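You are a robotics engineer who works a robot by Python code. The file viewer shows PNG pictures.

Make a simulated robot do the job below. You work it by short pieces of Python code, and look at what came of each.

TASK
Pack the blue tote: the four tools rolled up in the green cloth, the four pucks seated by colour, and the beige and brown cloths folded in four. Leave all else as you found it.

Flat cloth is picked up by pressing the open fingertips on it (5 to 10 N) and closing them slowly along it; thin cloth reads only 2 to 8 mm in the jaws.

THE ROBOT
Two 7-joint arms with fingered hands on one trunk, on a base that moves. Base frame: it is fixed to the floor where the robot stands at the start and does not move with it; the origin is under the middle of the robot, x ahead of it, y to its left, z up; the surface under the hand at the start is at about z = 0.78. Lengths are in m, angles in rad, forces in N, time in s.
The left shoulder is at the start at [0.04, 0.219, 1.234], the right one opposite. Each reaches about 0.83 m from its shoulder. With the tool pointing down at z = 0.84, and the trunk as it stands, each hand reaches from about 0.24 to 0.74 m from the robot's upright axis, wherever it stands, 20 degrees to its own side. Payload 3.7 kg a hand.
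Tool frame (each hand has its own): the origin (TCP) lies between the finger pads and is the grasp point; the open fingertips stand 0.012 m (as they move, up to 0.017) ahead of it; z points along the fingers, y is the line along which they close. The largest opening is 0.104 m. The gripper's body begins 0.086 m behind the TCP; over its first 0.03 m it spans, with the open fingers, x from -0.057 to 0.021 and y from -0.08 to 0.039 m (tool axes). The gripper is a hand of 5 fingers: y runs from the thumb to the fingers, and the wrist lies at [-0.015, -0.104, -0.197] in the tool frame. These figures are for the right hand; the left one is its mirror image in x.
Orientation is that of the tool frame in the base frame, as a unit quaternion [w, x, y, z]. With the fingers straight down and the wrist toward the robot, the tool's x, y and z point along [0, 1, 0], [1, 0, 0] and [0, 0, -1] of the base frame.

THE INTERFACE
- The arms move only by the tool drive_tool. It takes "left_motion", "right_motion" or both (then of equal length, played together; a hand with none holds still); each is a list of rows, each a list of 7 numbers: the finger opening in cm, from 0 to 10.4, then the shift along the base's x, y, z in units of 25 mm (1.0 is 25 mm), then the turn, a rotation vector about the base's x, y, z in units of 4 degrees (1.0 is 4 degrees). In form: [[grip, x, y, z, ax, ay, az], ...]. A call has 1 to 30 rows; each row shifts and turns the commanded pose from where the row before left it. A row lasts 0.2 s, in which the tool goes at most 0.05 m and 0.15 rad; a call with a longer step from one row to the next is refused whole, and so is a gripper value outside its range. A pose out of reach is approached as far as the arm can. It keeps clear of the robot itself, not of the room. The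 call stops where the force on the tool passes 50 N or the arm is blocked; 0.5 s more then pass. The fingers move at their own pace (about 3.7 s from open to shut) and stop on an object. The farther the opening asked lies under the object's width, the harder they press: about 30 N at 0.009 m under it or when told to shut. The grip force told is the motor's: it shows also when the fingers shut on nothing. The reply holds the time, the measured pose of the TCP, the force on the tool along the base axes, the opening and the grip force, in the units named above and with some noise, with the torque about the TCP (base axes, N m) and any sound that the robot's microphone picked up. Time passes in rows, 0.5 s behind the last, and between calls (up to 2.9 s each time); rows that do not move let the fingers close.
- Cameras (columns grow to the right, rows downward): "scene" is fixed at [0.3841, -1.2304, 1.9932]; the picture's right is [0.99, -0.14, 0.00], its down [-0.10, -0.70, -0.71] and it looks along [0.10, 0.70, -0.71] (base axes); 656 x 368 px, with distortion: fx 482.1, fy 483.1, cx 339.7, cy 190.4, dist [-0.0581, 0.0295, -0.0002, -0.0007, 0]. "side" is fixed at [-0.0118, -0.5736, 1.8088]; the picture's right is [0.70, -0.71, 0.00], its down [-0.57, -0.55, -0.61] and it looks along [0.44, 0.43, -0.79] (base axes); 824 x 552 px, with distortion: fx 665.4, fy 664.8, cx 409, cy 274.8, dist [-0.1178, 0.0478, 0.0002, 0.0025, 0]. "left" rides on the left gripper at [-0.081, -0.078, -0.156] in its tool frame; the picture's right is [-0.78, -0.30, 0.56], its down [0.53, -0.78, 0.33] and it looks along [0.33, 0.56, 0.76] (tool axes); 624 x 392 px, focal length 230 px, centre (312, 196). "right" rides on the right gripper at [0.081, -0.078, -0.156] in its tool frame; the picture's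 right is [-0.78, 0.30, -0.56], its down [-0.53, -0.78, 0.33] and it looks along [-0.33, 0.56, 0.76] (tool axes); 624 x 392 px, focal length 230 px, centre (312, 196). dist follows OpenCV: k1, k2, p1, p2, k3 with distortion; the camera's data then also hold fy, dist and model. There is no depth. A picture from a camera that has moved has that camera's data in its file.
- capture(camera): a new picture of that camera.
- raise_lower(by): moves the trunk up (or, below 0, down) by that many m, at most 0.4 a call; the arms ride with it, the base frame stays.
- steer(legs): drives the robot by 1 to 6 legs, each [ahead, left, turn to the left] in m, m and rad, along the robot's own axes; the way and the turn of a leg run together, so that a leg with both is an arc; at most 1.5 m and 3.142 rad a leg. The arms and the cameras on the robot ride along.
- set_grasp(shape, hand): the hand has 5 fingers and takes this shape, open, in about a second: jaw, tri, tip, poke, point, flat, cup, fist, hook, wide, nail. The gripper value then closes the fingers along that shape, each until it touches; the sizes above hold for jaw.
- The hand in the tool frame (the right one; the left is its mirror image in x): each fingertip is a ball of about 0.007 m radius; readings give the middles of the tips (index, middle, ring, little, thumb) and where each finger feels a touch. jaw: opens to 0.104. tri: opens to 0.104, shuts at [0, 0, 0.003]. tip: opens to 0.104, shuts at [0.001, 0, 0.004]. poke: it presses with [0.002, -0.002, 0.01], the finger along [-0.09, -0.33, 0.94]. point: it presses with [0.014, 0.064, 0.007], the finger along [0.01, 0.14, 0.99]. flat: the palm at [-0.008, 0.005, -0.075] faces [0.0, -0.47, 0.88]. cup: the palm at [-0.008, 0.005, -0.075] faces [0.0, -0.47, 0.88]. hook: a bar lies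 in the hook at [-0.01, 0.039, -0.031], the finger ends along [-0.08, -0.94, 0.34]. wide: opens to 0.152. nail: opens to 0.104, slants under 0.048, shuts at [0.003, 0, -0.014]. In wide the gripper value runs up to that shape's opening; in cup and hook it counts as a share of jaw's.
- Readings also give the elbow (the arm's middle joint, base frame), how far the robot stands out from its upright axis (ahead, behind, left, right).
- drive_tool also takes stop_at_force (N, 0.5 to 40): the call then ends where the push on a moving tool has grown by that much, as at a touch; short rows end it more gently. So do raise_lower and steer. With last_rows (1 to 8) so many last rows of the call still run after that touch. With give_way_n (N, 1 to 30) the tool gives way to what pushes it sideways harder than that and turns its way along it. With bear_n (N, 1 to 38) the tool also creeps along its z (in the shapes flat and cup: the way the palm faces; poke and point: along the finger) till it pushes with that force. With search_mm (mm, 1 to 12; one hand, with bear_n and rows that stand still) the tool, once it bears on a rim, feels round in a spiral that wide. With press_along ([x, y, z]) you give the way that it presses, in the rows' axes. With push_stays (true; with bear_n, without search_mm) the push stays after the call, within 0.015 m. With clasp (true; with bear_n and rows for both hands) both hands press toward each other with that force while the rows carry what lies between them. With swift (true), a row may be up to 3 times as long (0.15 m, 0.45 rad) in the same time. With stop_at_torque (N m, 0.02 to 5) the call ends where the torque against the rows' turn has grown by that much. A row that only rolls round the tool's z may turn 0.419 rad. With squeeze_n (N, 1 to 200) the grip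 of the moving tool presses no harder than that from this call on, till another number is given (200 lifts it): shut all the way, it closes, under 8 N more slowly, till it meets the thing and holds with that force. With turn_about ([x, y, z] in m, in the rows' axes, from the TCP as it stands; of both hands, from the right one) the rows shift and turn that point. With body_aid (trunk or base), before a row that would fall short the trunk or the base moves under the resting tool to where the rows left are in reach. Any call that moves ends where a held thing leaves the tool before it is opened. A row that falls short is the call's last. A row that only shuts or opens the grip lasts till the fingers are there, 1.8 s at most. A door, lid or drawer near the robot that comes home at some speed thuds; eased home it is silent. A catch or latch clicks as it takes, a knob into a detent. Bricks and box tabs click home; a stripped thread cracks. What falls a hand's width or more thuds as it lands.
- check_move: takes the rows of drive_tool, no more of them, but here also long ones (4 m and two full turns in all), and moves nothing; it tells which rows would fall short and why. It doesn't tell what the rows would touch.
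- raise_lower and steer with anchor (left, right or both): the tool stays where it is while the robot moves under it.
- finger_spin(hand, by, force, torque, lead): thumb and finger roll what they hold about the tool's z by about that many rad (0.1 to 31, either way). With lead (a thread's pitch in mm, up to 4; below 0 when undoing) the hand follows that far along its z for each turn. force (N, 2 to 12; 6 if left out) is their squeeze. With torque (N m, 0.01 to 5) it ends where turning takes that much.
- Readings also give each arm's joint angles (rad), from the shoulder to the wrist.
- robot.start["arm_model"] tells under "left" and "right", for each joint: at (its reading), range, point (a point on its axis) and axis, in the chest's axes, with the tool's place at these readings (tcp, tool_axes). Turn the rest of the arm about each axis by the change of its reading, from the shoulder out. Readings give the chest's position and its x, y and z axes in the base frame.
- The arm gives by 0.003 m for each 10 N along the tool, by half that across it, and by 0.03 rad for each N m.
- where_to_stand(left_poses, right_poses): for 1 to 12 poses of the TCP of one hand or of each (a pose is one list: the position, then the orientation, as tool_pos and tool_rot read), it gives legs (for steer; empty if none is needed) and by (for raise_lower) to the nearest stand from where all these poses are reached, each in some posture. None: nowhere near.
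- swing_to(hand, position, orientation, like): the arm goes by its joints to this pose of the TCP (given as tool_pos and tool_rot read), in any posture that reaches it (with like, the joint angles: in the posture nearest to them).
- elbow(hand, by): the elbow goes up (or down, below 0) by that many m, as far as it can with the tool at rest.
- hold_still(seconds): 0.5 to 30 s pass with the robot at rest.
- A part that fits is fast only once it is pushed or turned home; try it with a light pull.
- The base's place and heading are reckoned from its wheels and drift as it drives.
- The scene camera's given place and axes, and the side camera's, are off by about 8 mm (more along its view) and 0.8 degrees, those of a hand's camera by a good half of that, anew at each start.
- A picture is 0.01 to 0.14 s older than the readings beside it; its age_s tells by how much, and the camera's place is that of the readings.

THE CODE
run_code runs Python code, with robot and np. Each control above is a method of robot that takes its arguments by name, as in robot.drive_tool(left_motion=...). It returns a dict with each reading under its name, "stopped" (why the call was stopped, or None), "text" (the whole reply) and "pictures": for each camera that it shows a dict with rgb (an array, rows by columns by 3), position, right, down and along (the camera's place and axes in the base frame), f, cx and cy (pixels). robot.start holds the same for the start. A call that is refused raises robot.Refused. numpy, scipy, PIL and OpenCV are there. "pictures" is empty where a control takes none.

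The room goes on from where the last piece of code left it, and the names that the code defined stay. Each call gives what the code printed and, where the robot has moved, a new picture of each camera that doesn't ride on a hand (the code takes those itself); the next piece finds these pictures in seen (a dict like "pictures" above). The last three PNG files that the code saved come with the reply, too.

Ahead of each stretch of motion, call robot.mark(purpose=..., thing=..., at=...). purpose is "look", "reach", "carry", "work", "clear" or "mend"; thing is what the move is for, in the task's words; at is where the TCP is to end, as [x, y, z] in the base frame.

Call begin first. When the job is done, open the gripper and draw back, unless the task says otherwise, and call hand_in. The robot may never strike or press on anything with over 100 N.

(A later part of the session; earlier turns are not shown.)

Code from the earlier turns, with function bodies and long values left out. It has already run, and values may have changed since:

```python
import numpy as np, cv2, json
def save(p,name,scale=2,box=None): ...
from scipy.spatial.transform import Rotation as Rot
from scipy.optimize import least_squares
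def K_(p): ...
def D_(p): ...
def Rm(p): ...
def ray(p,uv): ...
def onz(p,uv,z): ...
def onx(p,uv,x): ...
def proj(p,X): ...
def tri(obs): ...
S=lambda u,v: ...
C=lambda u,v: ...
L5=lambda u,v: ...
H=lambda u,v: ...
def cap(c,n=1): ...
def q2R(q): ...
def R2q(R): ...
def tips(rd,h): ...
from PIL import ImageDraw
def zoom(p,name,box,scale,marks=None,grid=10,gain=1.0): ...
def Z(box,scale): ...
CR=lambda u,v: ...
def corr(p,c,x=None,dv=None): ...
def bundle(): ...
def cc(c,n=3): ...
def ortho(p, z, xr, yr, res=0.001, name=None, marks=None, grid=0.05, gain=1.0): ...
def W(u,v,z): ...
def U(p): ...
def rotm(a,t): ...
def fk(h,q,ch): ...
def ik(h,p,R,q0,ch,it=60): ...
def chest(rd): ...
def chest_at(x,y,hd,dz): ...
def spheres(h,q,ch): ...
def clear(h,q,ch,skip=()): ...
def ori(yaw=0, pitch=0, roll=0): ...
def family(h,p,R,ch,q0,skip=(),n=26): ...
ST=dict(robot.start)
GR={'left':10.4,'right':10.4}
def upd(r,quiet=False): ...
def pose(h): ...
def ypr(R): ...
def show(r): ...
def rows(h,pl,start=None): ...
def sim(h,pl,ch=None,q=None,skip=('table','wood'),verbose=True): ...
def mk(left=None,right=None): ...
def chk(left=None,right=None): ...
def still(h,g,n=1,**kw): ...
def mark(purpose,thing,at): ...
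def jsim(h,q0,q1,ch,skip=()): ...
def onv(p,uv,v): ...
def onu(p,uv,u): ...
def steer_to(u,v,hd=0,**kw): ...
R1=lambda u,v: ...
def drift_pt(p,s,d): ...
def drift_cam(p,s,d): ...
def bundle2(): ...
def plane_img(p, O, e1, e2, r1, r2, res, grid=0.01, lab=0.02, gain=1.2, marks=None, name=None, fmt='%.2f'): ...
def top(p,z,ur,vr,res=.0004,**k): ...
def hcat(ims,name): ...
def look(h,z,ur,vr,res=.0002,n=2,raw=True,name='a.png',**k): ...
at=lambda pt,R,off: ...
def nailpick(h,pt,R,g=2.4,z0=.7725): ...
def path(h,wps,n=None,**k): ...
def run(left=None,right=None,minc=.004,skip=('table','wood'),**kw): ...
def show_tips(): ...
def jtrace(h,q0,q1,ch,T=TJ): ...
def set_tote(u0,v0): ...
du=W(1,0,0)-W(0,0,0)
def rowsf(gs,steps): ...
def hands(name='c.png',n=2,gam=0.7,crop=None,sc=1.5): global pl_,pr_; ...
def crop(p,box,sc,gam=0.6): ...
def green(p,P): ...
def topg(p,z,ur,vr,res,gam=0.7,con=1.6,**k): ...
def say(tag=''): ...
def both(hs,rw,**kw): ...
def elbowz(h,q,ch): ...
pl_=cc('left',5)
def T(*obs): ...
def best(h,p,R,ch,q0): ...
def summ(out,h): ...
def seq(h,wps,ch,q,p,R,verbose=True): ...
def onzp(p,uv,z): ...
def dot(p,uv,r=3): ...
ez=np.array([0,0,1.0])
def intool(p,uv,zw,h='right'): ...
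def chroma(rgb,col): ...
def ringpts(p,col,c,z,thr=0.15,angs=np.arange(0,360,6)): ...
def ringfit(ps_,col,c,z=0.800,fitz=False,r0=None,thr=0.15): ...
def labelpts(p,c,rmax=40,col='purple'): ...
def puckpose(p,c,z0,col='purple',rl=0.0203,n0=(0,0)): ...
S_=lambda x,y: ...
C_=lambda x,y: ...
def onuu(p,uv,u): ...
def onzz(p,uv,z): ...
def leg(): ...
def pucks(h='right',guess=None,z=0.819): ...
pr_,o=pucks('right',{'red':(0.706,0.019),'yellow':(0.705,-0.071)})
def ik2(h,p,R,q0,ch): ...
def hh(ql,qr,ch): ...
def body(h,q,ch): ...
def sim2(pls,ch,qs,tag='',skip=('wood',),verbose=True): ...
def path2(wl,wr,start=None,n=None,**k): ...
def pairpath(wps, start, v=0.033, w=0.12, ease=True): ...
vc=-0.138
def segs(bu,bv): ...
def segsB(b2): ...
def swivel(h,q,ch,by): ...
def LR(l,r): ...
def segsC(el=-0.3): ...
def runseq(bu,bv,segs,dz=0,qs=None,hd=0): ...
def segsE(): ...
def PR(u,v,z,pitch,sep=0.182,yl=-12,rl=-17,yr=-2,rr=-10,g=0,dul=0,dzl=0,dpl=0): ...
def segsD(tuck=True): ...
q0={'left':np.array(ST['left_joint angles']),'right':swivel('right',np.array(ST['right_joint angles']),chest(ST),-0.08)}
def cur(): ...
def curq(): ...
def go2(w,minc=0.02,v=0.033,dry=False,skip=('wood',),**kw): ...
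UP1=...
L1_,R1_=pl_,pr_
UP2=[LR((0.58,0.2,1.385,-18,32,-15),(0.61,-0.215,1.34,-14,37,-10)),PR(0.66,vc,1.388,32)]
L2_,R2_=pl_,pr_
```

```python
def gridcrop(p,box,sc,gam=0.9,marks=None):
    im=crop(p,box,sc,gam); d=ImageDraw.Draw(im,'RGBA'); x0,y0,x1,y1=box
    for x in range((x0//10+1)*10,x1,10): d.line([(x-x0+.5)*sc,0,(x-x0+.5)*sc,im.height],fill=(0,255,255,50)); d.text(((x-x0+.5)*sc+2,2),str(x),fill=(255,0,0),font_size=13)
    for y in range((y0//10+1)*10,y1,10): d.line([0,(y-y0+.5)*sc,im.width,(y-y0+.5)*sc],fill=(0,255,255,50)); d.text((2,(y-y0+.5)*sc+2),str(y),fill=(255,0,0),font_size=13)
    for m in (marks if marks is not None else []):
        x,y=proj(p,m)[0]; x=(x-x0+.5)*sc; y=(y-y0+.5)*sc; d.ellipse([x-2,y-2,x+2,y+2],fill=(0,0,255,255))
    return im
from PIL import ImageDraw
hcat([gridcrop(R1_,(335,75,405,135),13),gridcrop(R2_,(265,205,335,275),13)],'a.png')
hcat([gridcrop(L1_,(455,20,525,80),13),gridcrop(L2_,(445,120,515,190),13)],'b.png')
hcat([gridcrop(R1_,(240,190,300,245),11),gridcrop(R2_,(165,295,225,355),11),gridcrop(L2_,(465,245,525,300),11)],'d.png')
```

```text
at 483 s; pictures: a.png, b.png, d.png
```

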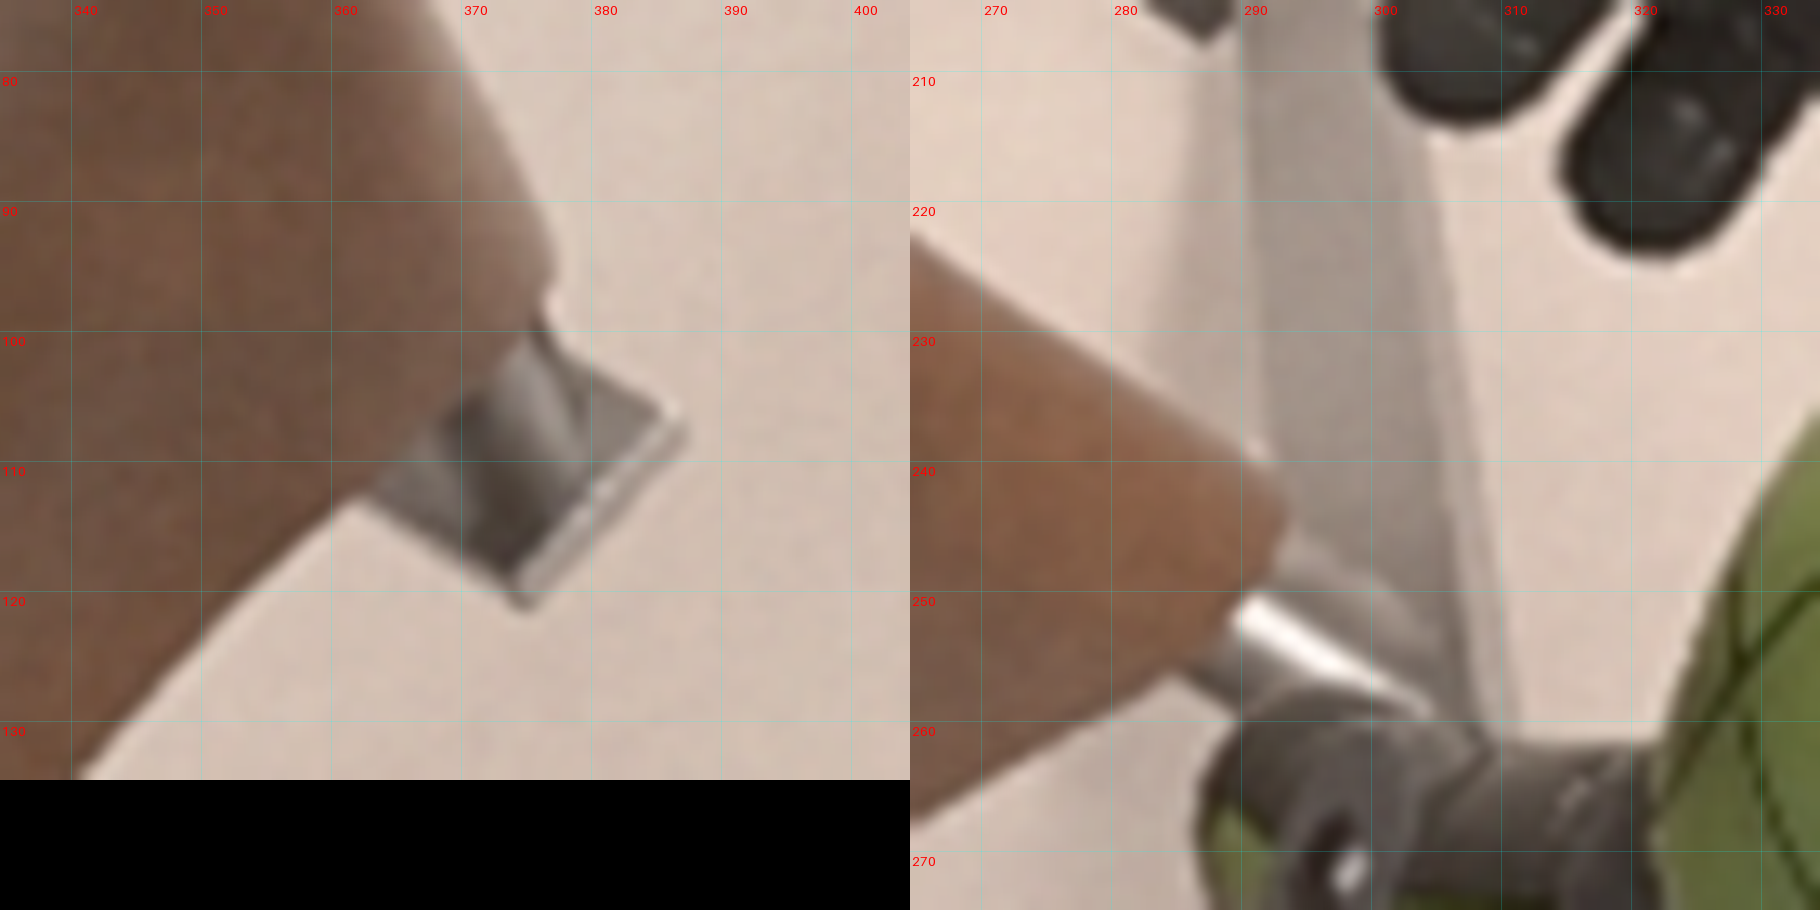

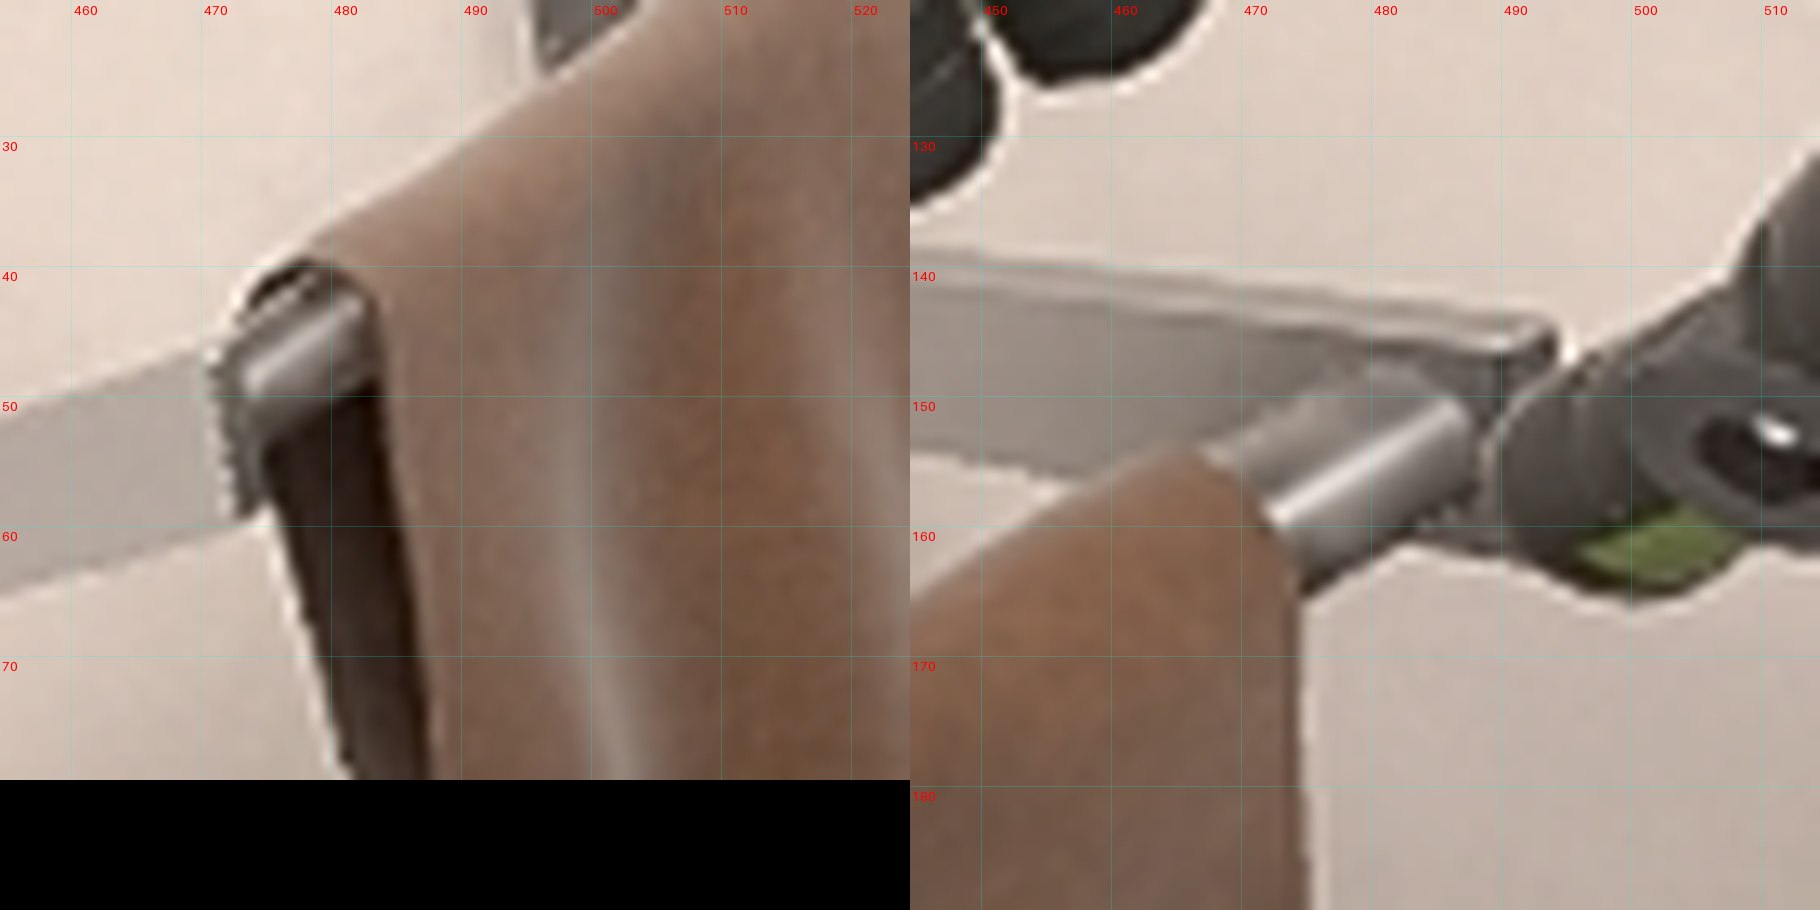

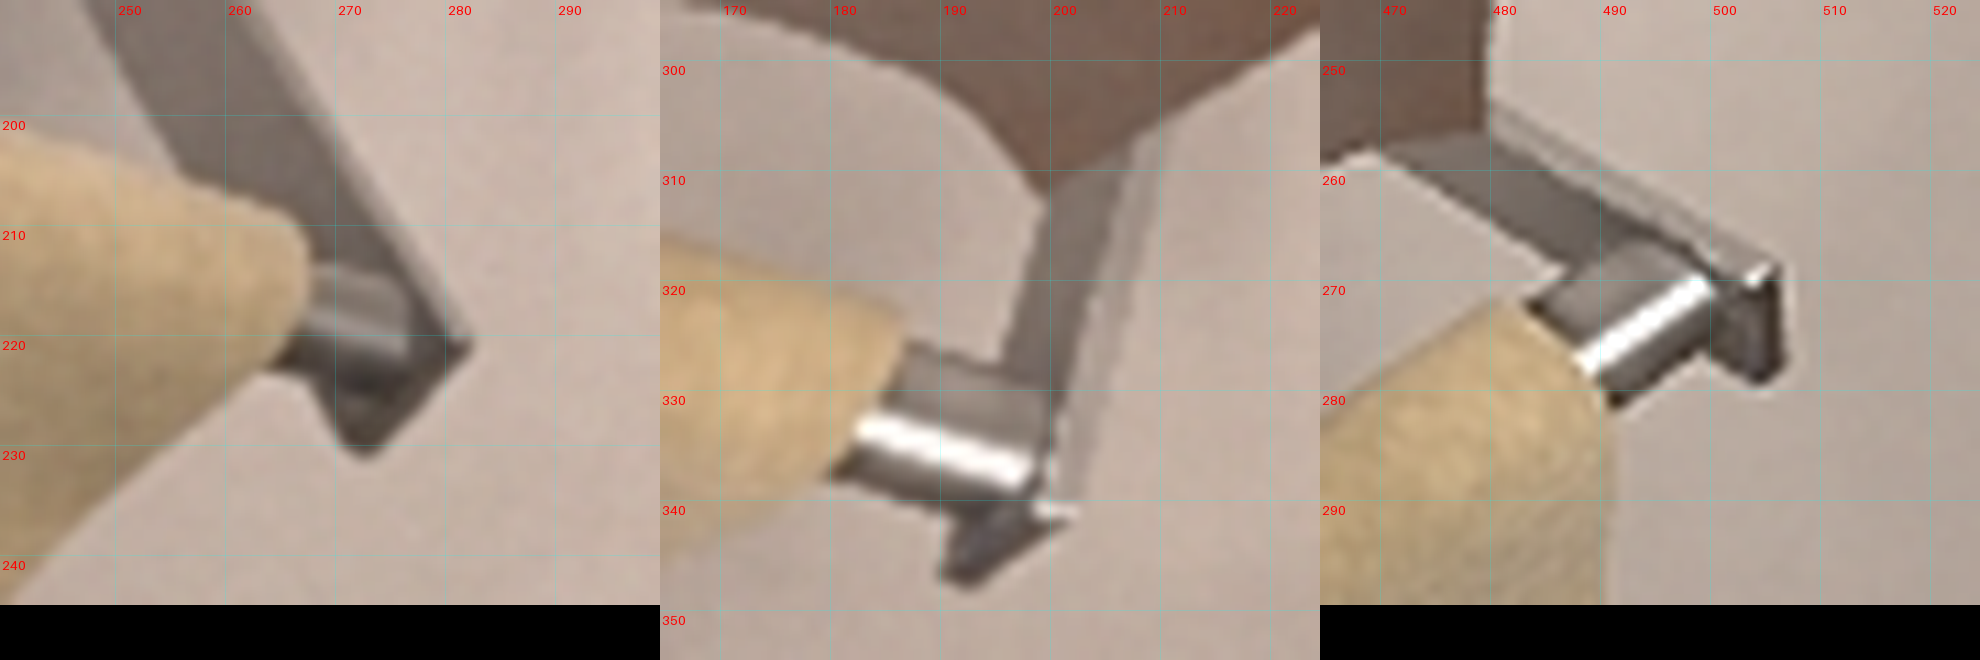

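```python
def barfit(obs,x0,r=None):
    L=[]
    for p,up,lo in obs:
        for s,pts in ((1,up),(-1,lo)):
            for uv in pts:
                o,d=ray(p,uv); o=U(o); d=U(d); d2=np.array([d[0],d[2]]); d2/=np.linalg.norm(d2); L.append((np.array([o[0],o[2]]),np.array([-d2[1],d2[0]]),s))
    f=lambda x:[(o-x[:2])@n-s*(x[2] if r is None else r) for o,n,s in L]+([] if r is None else [x[2]-r])
    s=least_squares(f,[*x0,0.008]); return s.x.round(4),np.round(s.fun,4)
oR1=(R1_,[(376.3,99.5),(378.5,104)],[(368,109.5),(370.5,115)]); oR2=(R2_,[(296,246.5),(301,249.5)],[(285.5,257.3),(288.5,259.3)])
oL2=(L2_,[(470,153.3),(477,149)],[(475,165.2),(481,161.8)]); oL1=(L1_,[(473,44.5),(477,41.3)],[(476,53),(482,49.3)])
print('brown R',barfit([oR1,oR2],(0.69,1.343))); print('brown L',barfit([oL1,oL2],(0.69,1.343)))
bR1=(R1_,[(268,213.2),(273,214.3)],[(263.5,222.8),(266.5,223.8)]); bR2=(R2_,[(188,325.3),(195,327.5)],[(181,338.5),(190,341.3)]); bL2=(L2_,[(484,271.3),(492,266.3)],[(492,281.5),(498,277.3)])
print('beige R',barfit([bR1,bR2],(0.69,1.143))); print('beige R1+L2',barfit([bR1,bL2],(0.69,1.143)))
print('beige brk top corner',[ (U(x).round(4),e) for x,e in (tri([(R1_,(282,220.5)),(R2_,(202.3,341))]),tri([(R1_,(282,220.5)),(L2_,(506.3,268.3))]))])
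print('brown FR corner',[ (U(x).round(4),e) for x,e in (tri([(R1_,dot(R1_,(293.5,179))if 0 else (293.3,180.3)),(R2_,(200,313))]),tri([(R1_,(293.3,180.3)),(L2_,(479.5,256.5))]))])
for nm,p in (('R1',R1_),('R2',R2_),('L1',L1_),('L2',L2_)): print(nm,U(p['position']).round(3))
```

```text
brown R (array([0.6942, 1.3415, 0.0074]), array([-0.0005, -0.0004,  0.0007,  0.0001,  0.0003,  0.0006, -0.0004, -0.0005]))
brown L (array([0.7049, 1.3362, 0.0076]), array([-0.    ,  0.0004,  0.0003, -0.0007, -0.0002, -0.0001,  0.0003,  0.0001]))
beige R (array([0.695 , 1.1411, 0.0077]), array([-0.0007,  0.0001,  0.0004,  0.0002,  0.0003,  0.0003, -0.0002, -0.0005]))
beige R1+L2 (array([0.7032, 1.136 , 0.0078]), array([-0.0005,  0.0003,  0.0002, -0.    ,  0.0003, -0.0001, -0.0001, -0.    ]))
beige brk top corner [(array([ 0.6843, -0.2761,  1.1518]), [0.0005, 0.0005]), (array([ 0.6842, -0.2691,  1.1541]), [0.0046, 0.0046])]
brown FR corner [(array([ 0.6816, -0.2353,  1.2107]), [0.0001, 0.0001]), (array([ 0.6811, -0.2266,  1.2124]), [0.0055, 0.0055])]
R1 [ 0.5   -0.031  1.261]
R2 [ 0.518 -0.118  1.47 ]
L1 [0.372 0.425 1.444]
L2 [ 0.501 -0.043  1.491]
at 483 s; pictures: none, as the robot has not moved
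```

```python
def ballmarks(p,box,sc,balls,gam=0.7):
    im=gridcrop(p,box,sc,gam); d=ImageDraw.Draw(im,'RGBA'); x0,y0,x1,y1=box
    for c in balls:
        o=np.array(p['position']); a=(c-o)/np.linalg.norm(c-o); e1=np.cross(a,ez); e1/=np.linalg.norm(e1); e2=np.cross(a,e1)
        P=[c+0.007*(np.cos(t)*e1+np.sin(t)*e2) for t in np.linspace(0,2*np.pi,25)]; uv=proj(p,P)
        d.line([((x-x0+.5)*sc,(y-y0+.5)*sc) for x,y in uv],fill=(255,0,255,255))
    return im
tl=tips(ST,'left'); tr=tips(ST,'right')
hcat([ballmarks(L2_,(415,85,525,180),8,tr[[0,1,4]]),ballmarks(R2_,(0,0,170,125),6,tl[[0,1,4]])],'a.png')
hcat([ballmarks(L2_,(260,170,360,300),7,tl[[0,1,4]]),ballmarks(R2_,(264,170,364,300),7,tr[[0,1,4]])],'b.png')
print(np.round([U(t) for t in tl],4),np.round([U(t) for t in tr],4))
```

```text
[[ 0.6778 -0.0609  1.4007]
 [ 0.6857 -0.0454  1.3967]
 [ 0.6376 -0.0012  1.4224]
 [ 0.638   0.0119  1.4251]
 [ 0.6369 -0.0428  1.3717]] [[ 0.6842 -0.2208  1.3977]
 [ 0.6826 -0.2377  1.4006]
 [ 0.6215 -0.242   1.4337]
 [ 0.6161 -0.2513  1.4413]
 [ 0.6379 -0.2278  1.3717]]
at 483 s; pictures: a.png, b.png
```

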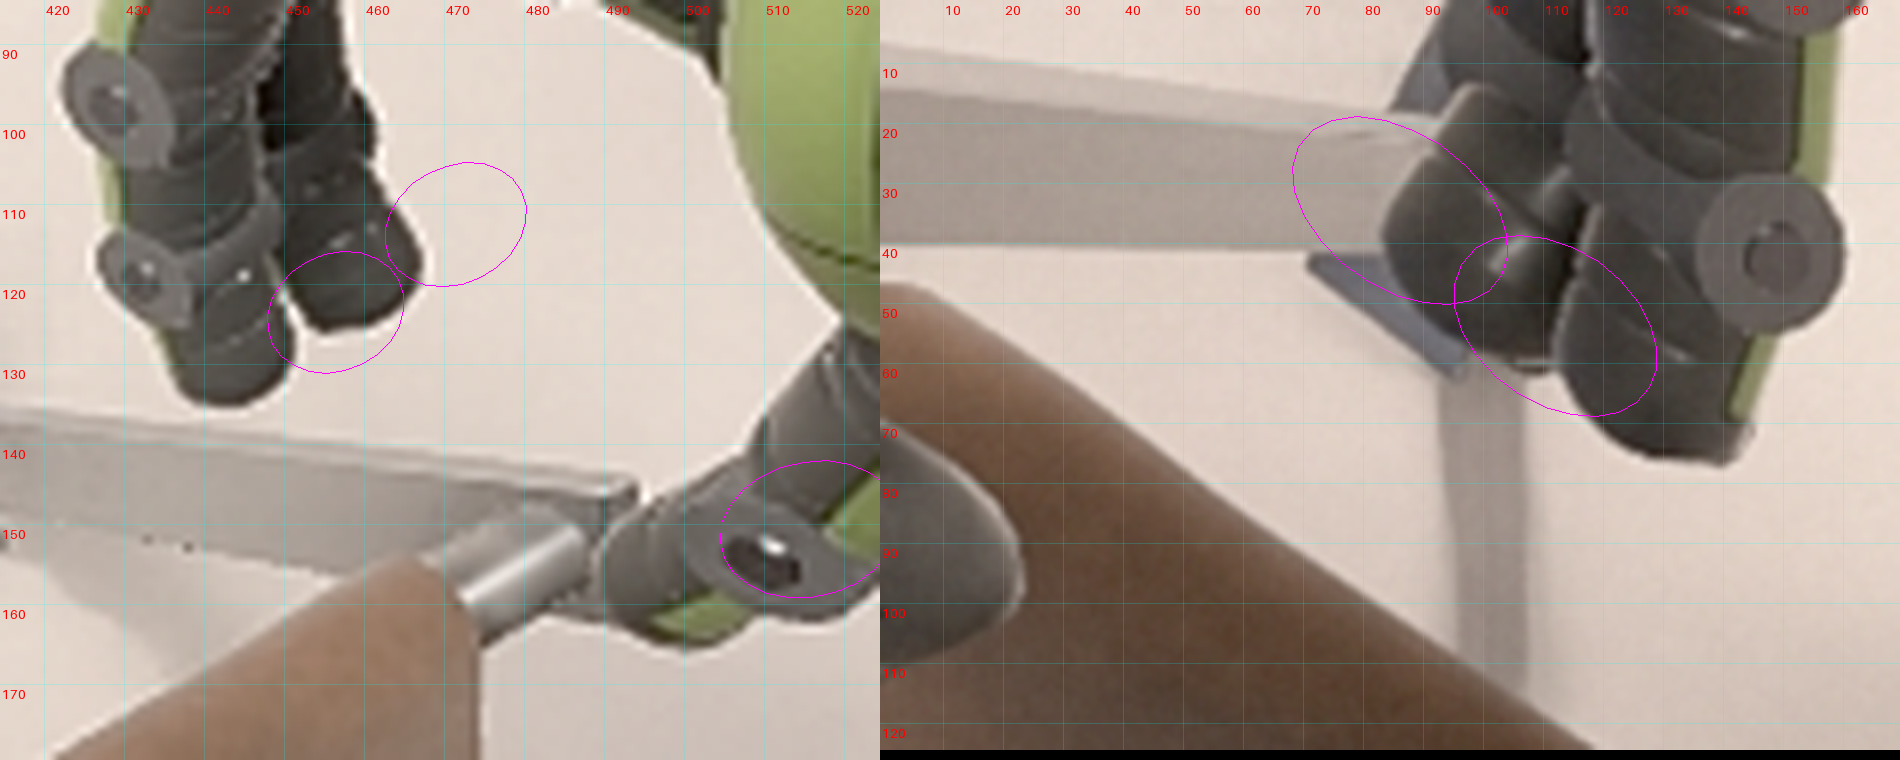

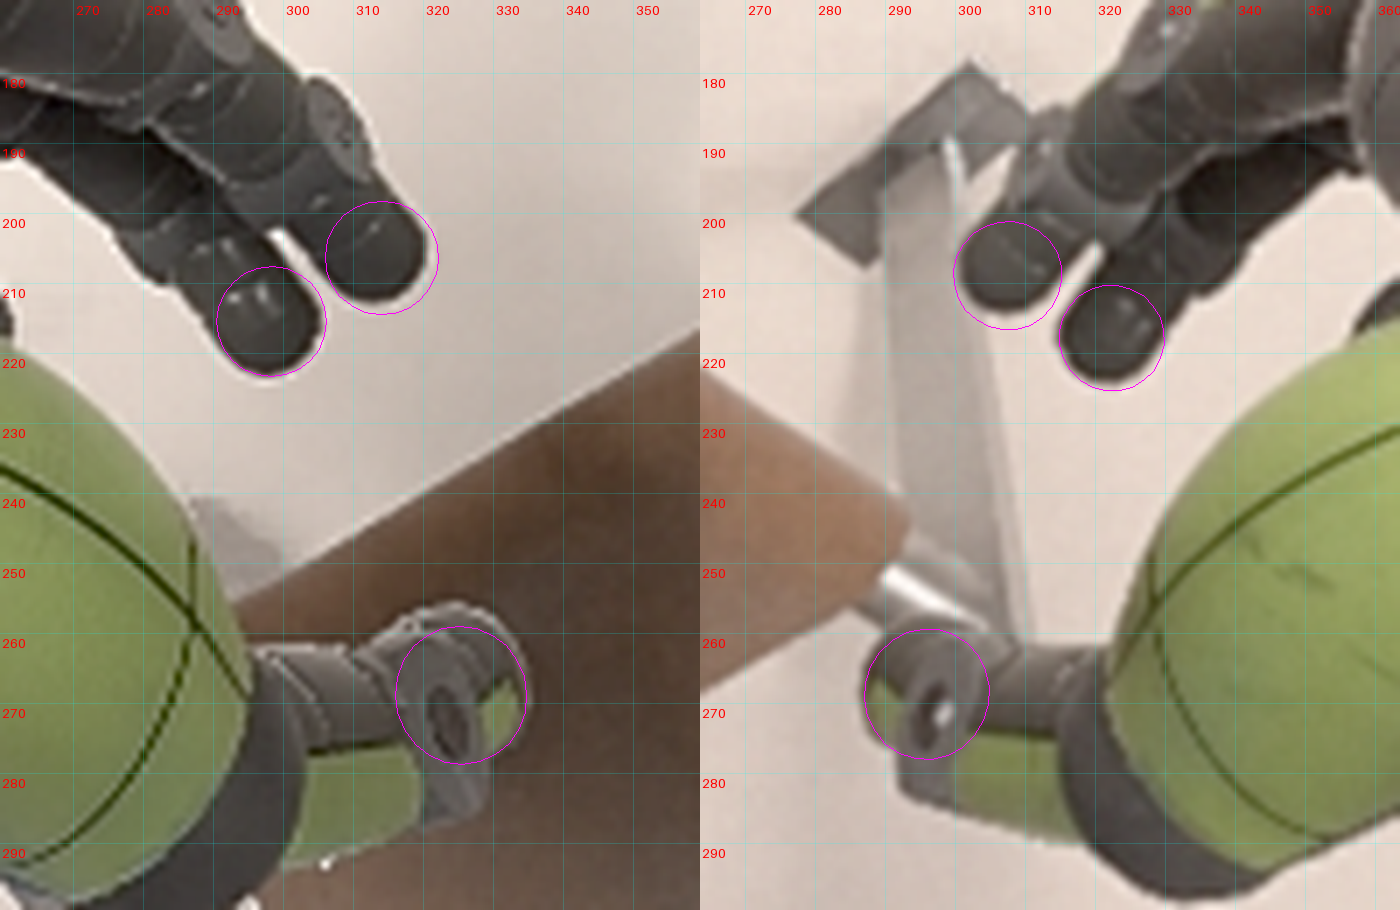

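```python
c0=W(0.69,-0.14,1.35)
def T(x,P): return (np.array(P)-c0)@Rot.from_rotvec(x[3:6]).as_matrix().T+c0+x[:3]     # right-told -> left-told
def Ti(x,P): return (np.array(P)-c0-x[:3])@Rot.from_rotvec(x[3:6]).as_matrix()+c0
oL=[(tr[0],(443,128)),(tr[1],(458.5,118.5)),(tr[4],(500,157.5)),(W(0.6843,-0.2761,1.1518),(506.3,268.3)),(W(0.6816,-0.2353,1.2107),(479.5,256.5))]
oR=[(tl[0],(128,63)),(tl[1],(100.5,46))]
def f(x):
    r=[proj(L2_,T(x,P))[0]-uv for P,uv in oL]+[proj(R2_,Ti(x,P))[0]-uv for P,uv in oR]
    return np.r_[np.concatenate(r),x[3:]/0.01]
s=least_squares(f,np.zeros(6)); xLR=s.x; print(U(xLR[:3]).round(4),np.degrees(U(xLR[3:])).round(2),s.fun.round(1))
for v in (-0.05,-0.23): print(U(T(xLR,W(0.6942,v,1.3415))).round(4))
def alongbar(p,uv,u,z,r=0.01):
    o,d=ray(p,uv); o=U(o); d=U(d); t=((u-o[0])*d[0]+(z-o[2])*d[2])/(d[0]**2+d[2]**2); c=o+d*t; h=np.hypot(c[0]-u,c[2]-z)
    t-=np.sqrt(max(r*r-h*h,0))/np.hypot(d[0],d[2]); return (o+d*t).round(4)
print('right end R2',alongbar(R2_,(292,247),0.6942,1.3415),alongbar(R2_,(285,256),0.6942,1.3415),'R1',alongbar(R1_,(374,101),0.6942,1.3415))
print('left end R2',alongbar(R2_,(3,47),0.6942,1.3415))
gridcrop(R2_,(0,20,120,140),7,marks=[W(0.6942+0.0095*np.cos(t),-0.02,1.3415+0.0095*np.sin(t)) for t in np.linspace(0,2*np.pi,24)]).save('a.png')
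gridcrop(L2_,(250,230,370,350),7).save('b.png')
```

```text
[ 0.0061  0.0087 -0.0026] [-0.36 -0.06  0.11] [ 1.   1.7 -0.   0.4 -0.3 -0.7 -0.7  0.   1.  -0.7 -0.9  1.6  0.6 -1.  -0.6 -0.1  0.2]
[ 0.7002 -0.0413  1.3383]
[ 0.7005 -0.2213  1.3395]
right end R2 [ 0.6899 -0.2483  1.3505] [ 0.6843 -0.2476  1.3405] R1 [ 0.6842 -0.2508  1.3413]
left end R2 [ 0.7005 -0.011   1.3511]
at 483 s; pictures: a.png, b.png
```

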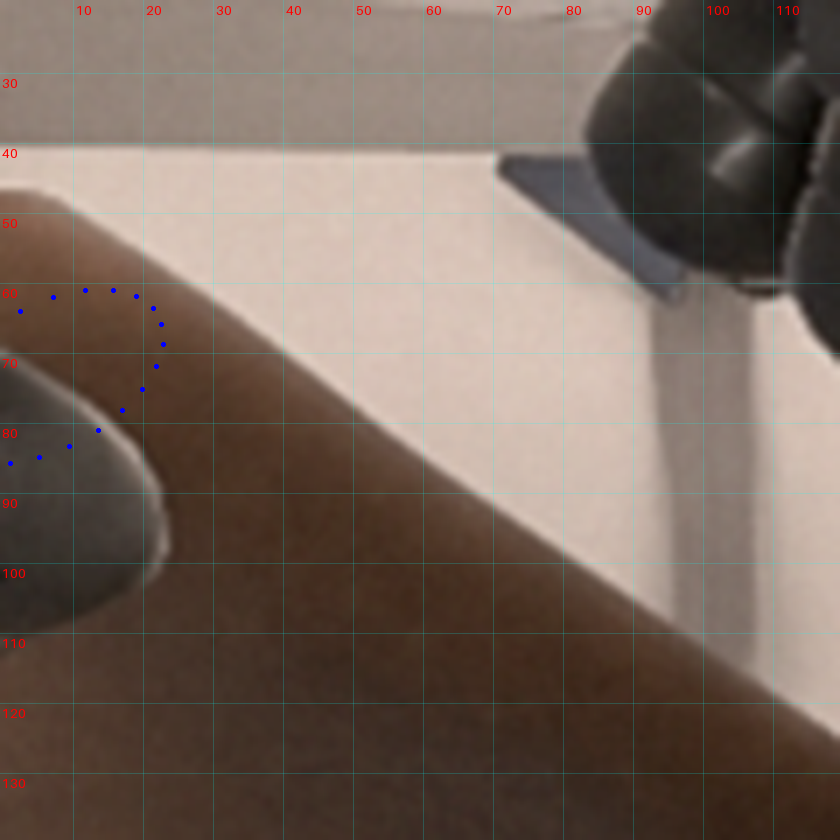

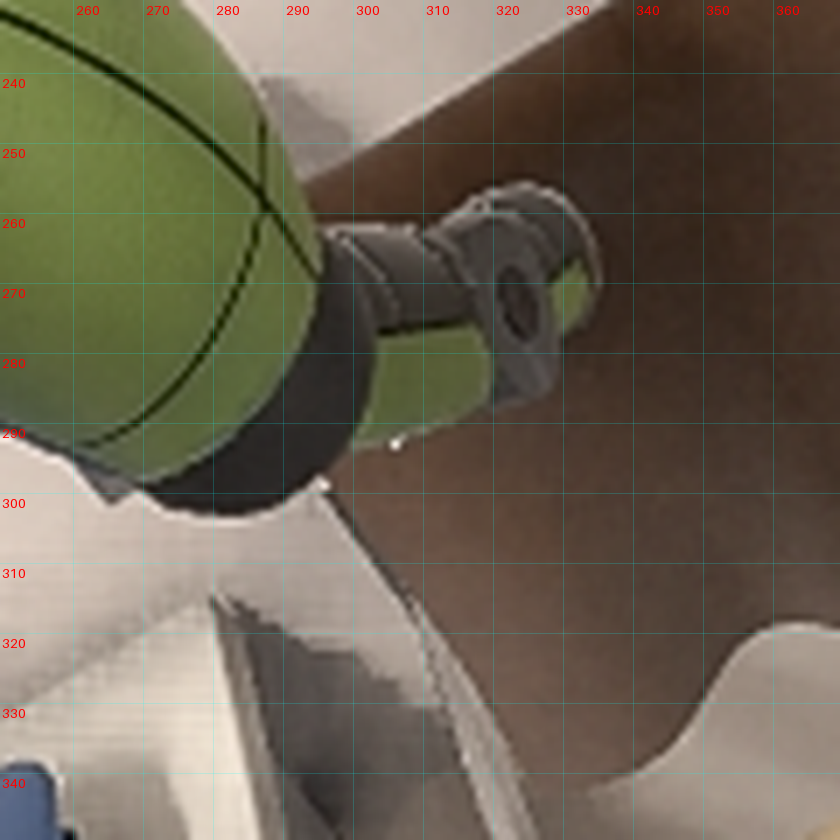

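```python
hcat([gridcrop(L1_,(465,30,535,125),10),gridcrop(L2_,(290,290,400,392),9)],'a.png')
```

```text
at 483 s; pictures: a.png
```

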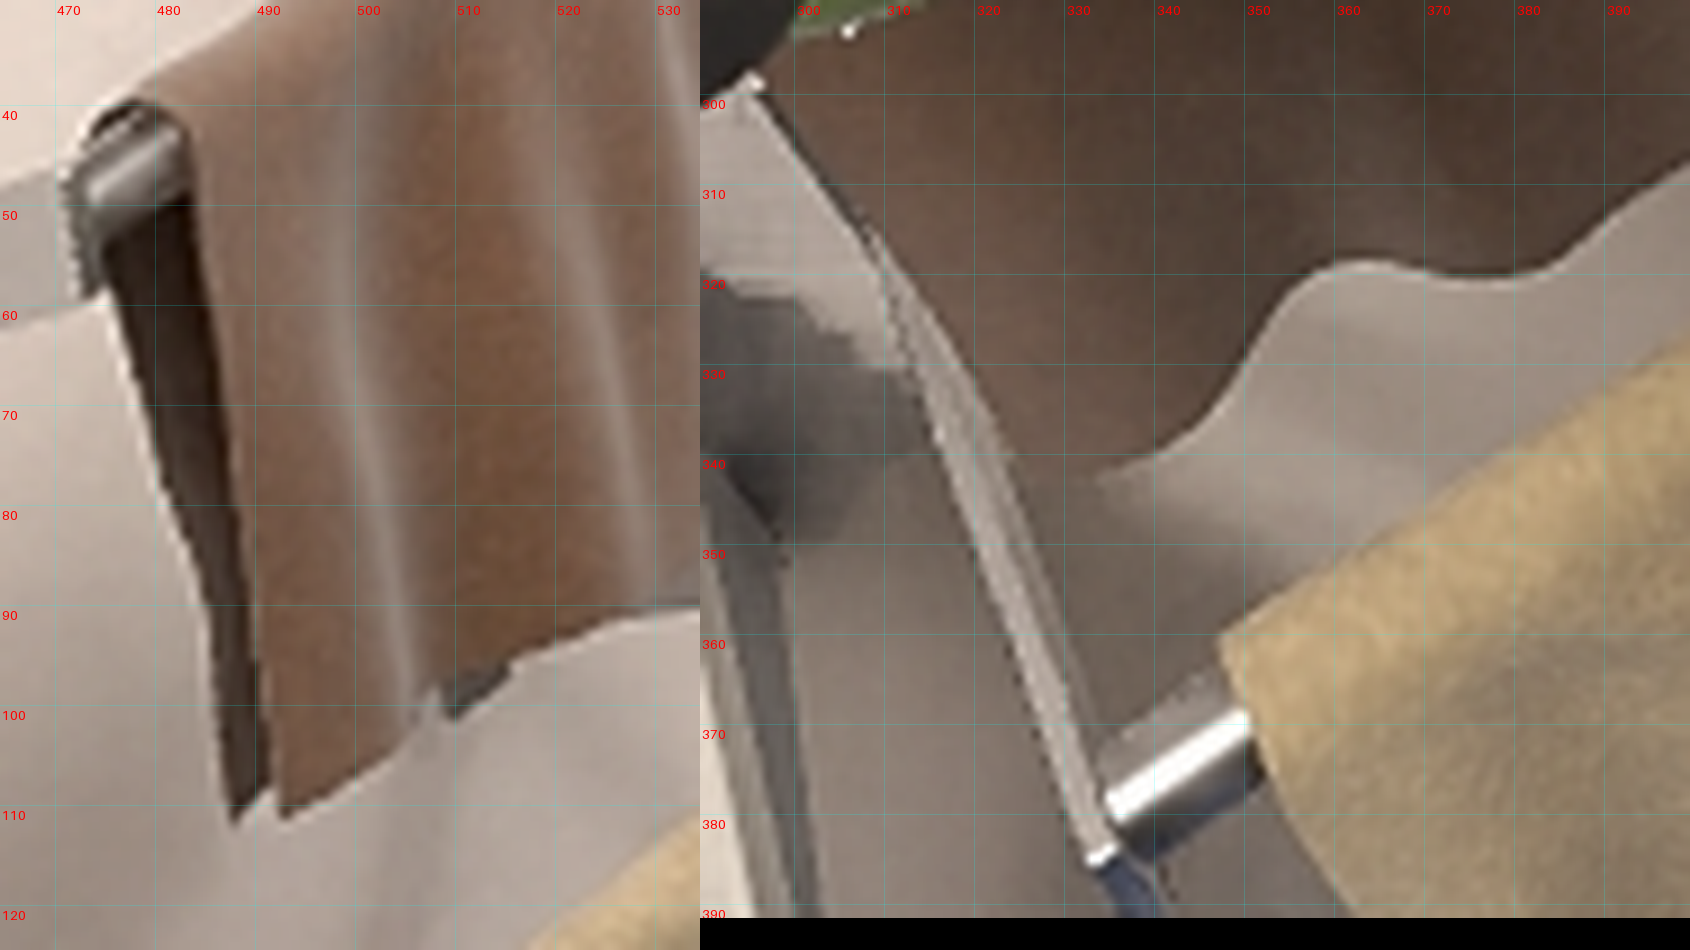

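```python
X_,e=tri([(L1_,(492.5,111.5)),(L2_,(325.5,343))]); print('front-left',U(X_).round(4),e)
def onvv(p,uv,v):
    o,d=ray(p,uv); o=U(o); d=U(d); return (o+d*(v-o[1])/d[1]).round(4)
for v in (U(X_)[1],0.0): print('back-left',onvv(L1_,(488,112.3),v),'apex',onvv(L1_,(477.5,39.3),v),'front',onvv(L1_,(492.5,111.5),v))
BARL=(0.7003,1.3385); BARR=(0.6942,1.3415)
def grip_pose(h,bar,v,R,depth):
    # ball line 'depth' beyond the bar's centre along the tool's z
    return W(bar[0],v,bar[1])+R@np.array([0,0,depth-0.0035])
for pl_pitch,rl,yl in ((32,-17,-12),(20,-17,-12),(12,-17,-12),(12,-12,-12)):
    Rl=ori(yl,pl_pitch,rl); Rr_=ori(-2,30,-10)
    w={'left':(grip_pose('left',BARL,-0.028,Rl,0.006),Rl,3.8),'right':(grip_pose('right',BARR,-0.224,Rr_,0.006),Rr_,3.8)}
    w0={h:(w[h][0]-0.035*w[h][1][:,2],w[h][1],3.8) for h in w}
    w2={h:(w[h][0]+0.04*ez-0.03*du,w[h][1],0) for h in w}
    print(pl_pitch,rl); go2([w0,w,w2],dry=True,skip=('wood','rail2','brown'))
```

```text
front-left [0.6974 0.0028 1.2175] [0.0009, 0.0009]
back-left [0.7051 0.0028 1.2161] apex [0.6965 0.0028 1.3493] front [0.6966 0.0028 1.2171]
back-left [0.7074 0.     1.2145] apex [0.6987 0.     1.3487] front [0.6988 0.     1.2156]
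32 -17
sim 6 hh (0.032, 'cam', 'cam', 0)
     l (0.019, 'rb4', 'knuckle', 3) err 0.000 body 0.138 lim 0.28 elb [0.37 0.32 1.37] [ 1.99 -0.1  -1.33  1.    1.05 -0.96  1.04]
     r (0.043, 'rb3', 'knuckle', 3) err 0.000 body 0.215 lim 0.19 elb [ 0.41 -0.2   1.21] [ 1.43  0.42 -0.02  1.57  0.18 -1.81 -0.11]
 check: ['every row is in reach']
20 -17
sim 6 hh (0.031, 'cam', 'cam', 0)
     l (0.02, 'rb4', 'knuckle', 3) err 0.000 body 0.116 lim 0.12 elb [0.35 0.27 1.38] [ 2.04 -0.25 -1.25  0.63  1.29 -1.09  0.76]
     r (0.042, 'rb3', 'knuckle', 3) err 0.000 body 0.215 lim 0.19 elb [ 0.41 -0.2   1.21] [ 1.43  0.42 -0.02  1.57  0.18 -1.81 -0.11]
 check: ['every row is in reach']
12 -17
sim 7 hh (0.029, 'cam', 'cam', 0)
     l (0.015, 'rb4', 'knuckle', 4) err 0.009 body 0.086 lim 0.03 elb [0.33 0.23 1.4 ] [ 2.17 -0.37 -1.57  0.31  1.81 -1.12  0.57]
     r (0.042, 'rb3', 'knuckle', 4) err 0.000 body 0.215 lim 0.19 elb [ 0.41 -0.2   1.21] [ 1.43  0.42 -0.02  1.57  0.18 -1.81 -0.11]
 check: ['left hand would fall short: row 3, 4 (row 3: the arm is stretched; short by 0.004 m and 0.035 rad; no clear posture reaches the last pose from here; it does with the base 0.1 m ahead and 0.0 to the left; it does with the tool turned by [-0.175, -0.471, 0.157] rad about the base axes; with body_aid the robot looks for a place from which the rows are in reach)']
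12 -12
sim 7 hh (0.027, 'cam', 'cam', 0)
     l (0.017, 'rb4', 'knuckle', 4) err 0.013 body 0.084 lim 0.03 elb [0.33 0.23 1.4 ] [ 2.18 -0.37 -1.57  0.36  1.73 -1.14  0.59]
     r (0.042, 'rb3', 'knuckle', 4) err 0.000 body 0.215 lim 0.19 elb [ 0.41 -0.2   1.21] [ 1.43  0.42 -0.02  1.57  0.18 -1.81 -0.11]
 check: ['left hand would fall short: row 3, 4 (row 3: the arm is stretched; short by 0.006 m and 0.052 rad; no clear posture reaches the last pose from here; it does with the base 0.1 m ahead and 0.0 to the left; it does with the tool turned by [-0.157, -0.489, 0.105] rad about the base axes; with body_aid the robot looks for a place from which the rows are in reach)']
at 483 s; pictures: scene, side
```

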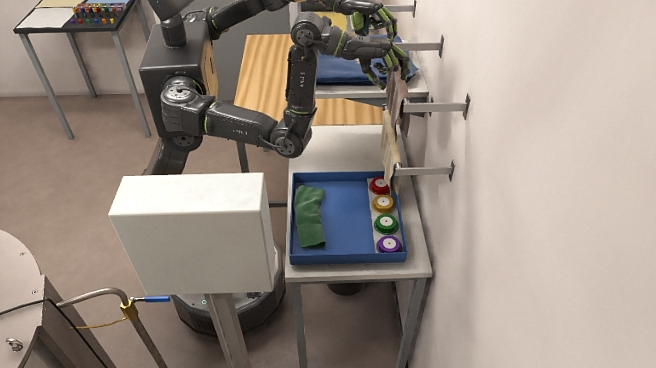

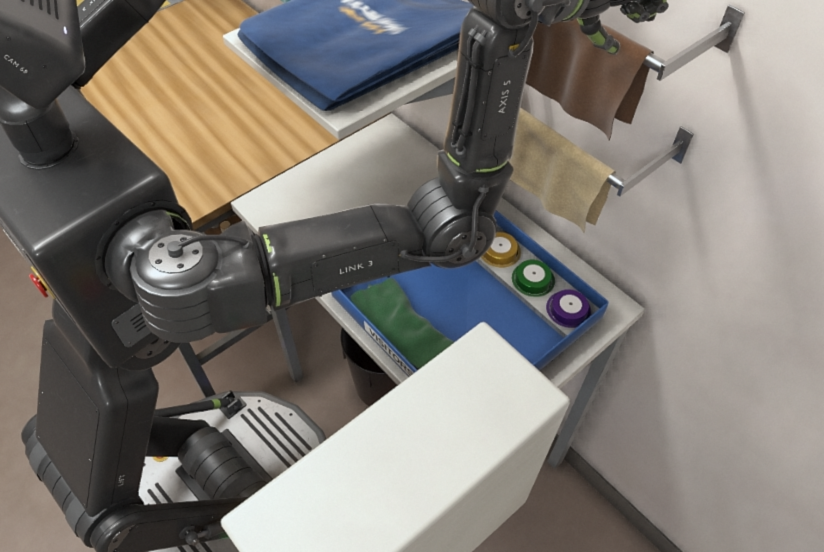

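```python
Rl=ori(-12,21,-17); Rr_=ori(-2,31,-10)
w={'left':(grip_pose('left',BARL,-0.028,Rl,0.006),Rl,3.8),'right':(grip_pose('right',BARR,-0.224,Rr_,0.006),Rr_,3.8)}
w0={h:(w[h][0]-0.034*w[h][1][:,2],w[h][1],3.8) for h in w}
mark('reach','brown cloth',w['right'][0])
SK=('wood','rail2','brown')
r=go2([w0],v=0.012,minc=0.01,skip=SK)
r=go2([w],v=0.006,minc=0.008,skip=SK,stop_at_force=4)
for h in ('left','right'): print(h,np.round([U(t) for t in tips(ST,h)[[0,1,4]]],4).tolist())
robot.capture(camera='right'); hands('c.png',3,crop=(130,340,220,520),sc=3); L3_,R3_=pl_,pr_
```

```text
sim 6 hh (0.027, 'cam', 'cam', 0)
     l (0.05, 'rb4', 'knuckle', 5) err 0.000 body 0.122 lim 0.16 elb [0.36 0.27 1.37] [ 2.01 -0.25 -1.24  0.59  1.28 -1.05  0.7 ]
     r (0.072, 'rb3', 'knuckle', 5) err 0.000 body 0.216 lim 0.21 elb [ 0.41 -0.19  1.2 ] [ 1.38  0.41 -0.02  1.57  0.16 -1.76 -0.09]
 check: ['every row is in reach']
t 484.9 stopped: None | base [0.0675, 0.1178, -0.003] chest z 1.2319
  left uvz [ 0.6919 -0.0174  1.367 ] ypr [-11.9  21.3 -16.9] F [-0.1, -1.2, 0.4] w 0.0374 gf 0.0 elb [0.35 0.28 1.38] q [ 2.08 -0.21 -1.44  0.63  1.47 -0.99  0.74] (0.053, 'rb4', 'knuckle')
  right uvz [ 0.6785 -0.2187  1.3676] ypr [ -1.7  31.2 -10.1] F [0.0, -0.4, -0.1] w 0.0374 gf 0.1 elb [ 0.41 -0.19  1.2 ] q [ 1.39  0.41 -0.02  1.58  0.17 -1.77 -0.1 ] (0.064, 'rail2', 'knuckle')
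   {"left joints allow a turn about the tool's z of": [0.524, -0.175], "right joints allow a turn about the tool's z of": [2.094, -1.571], 'stops so far': '1, the hardest at 52 N'}
sim 8 hh (0.04, 'cam', 'cam', 6)
     l (0.019, 'rb4', 'knuckle', 7) err 0.000 body 0.117 lim 0.15 elb [0.36 0.27 1.37] [ 2.02 -0.25 -1.46  0.59  1.45 -0.94  0.75]
     r (0.041, 'rb3', 'knuckle', 7) err 0.000 body 0.214 lim 0.25 elb [ 0.41 -0.2   1.18] [ 1.31  0.41 -0.    1.57  0.17 -1.69 -0.09]
 check: ['every row is in reach']
t 487.1 stopped: None | base [0.0675, 0.1178, -0.003] chest z 1.2319
  left uvz [ 0.7013 -0.0284  1.3359] ypr [-11.7  20.6 -17. ] F [-0.1, 0.5, 0.4] w 0.0374 gf 0.0 elb [0.36 0.27 1.37] q [ 2.02 -0.24 -1.45  0.62  1.43 -0.95  0.76] (0.021, 'rb4', 'knuckle')
  right uvz [ 0.6948 -0.2245  1.3391] ypr [ -2.2  30.6 -10. ] F [-0.1, 0.3, -0.3] w 0.0374 gf 0.0 elb [ 0.41 -0.2   1.18] q [ 1.32  0.41 -0.01  1.57  0.16 -1.7  -0.09] (0.034, 'rail2', 'knuckle')
   {"left joints allow a turn about the tool's z of": [0.524, -0.175], "right joints allow a turn about the tool's z of": [2.094, -1.571], 'stops so far': '1, the hardest at 52 N'}
left [[0.7227, -0.0425, 1.3441], [0.7296, -0.0267, 1.3392], [0.6768, -0.0238, 1.3243]]
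right [[0.7201, -0.2176, 1.3475], [0.7185, -0.2345, 1.3505], [0.673, -0.2243, 1.3229]]
at 487 s; pictures: scene, side, c.png
```

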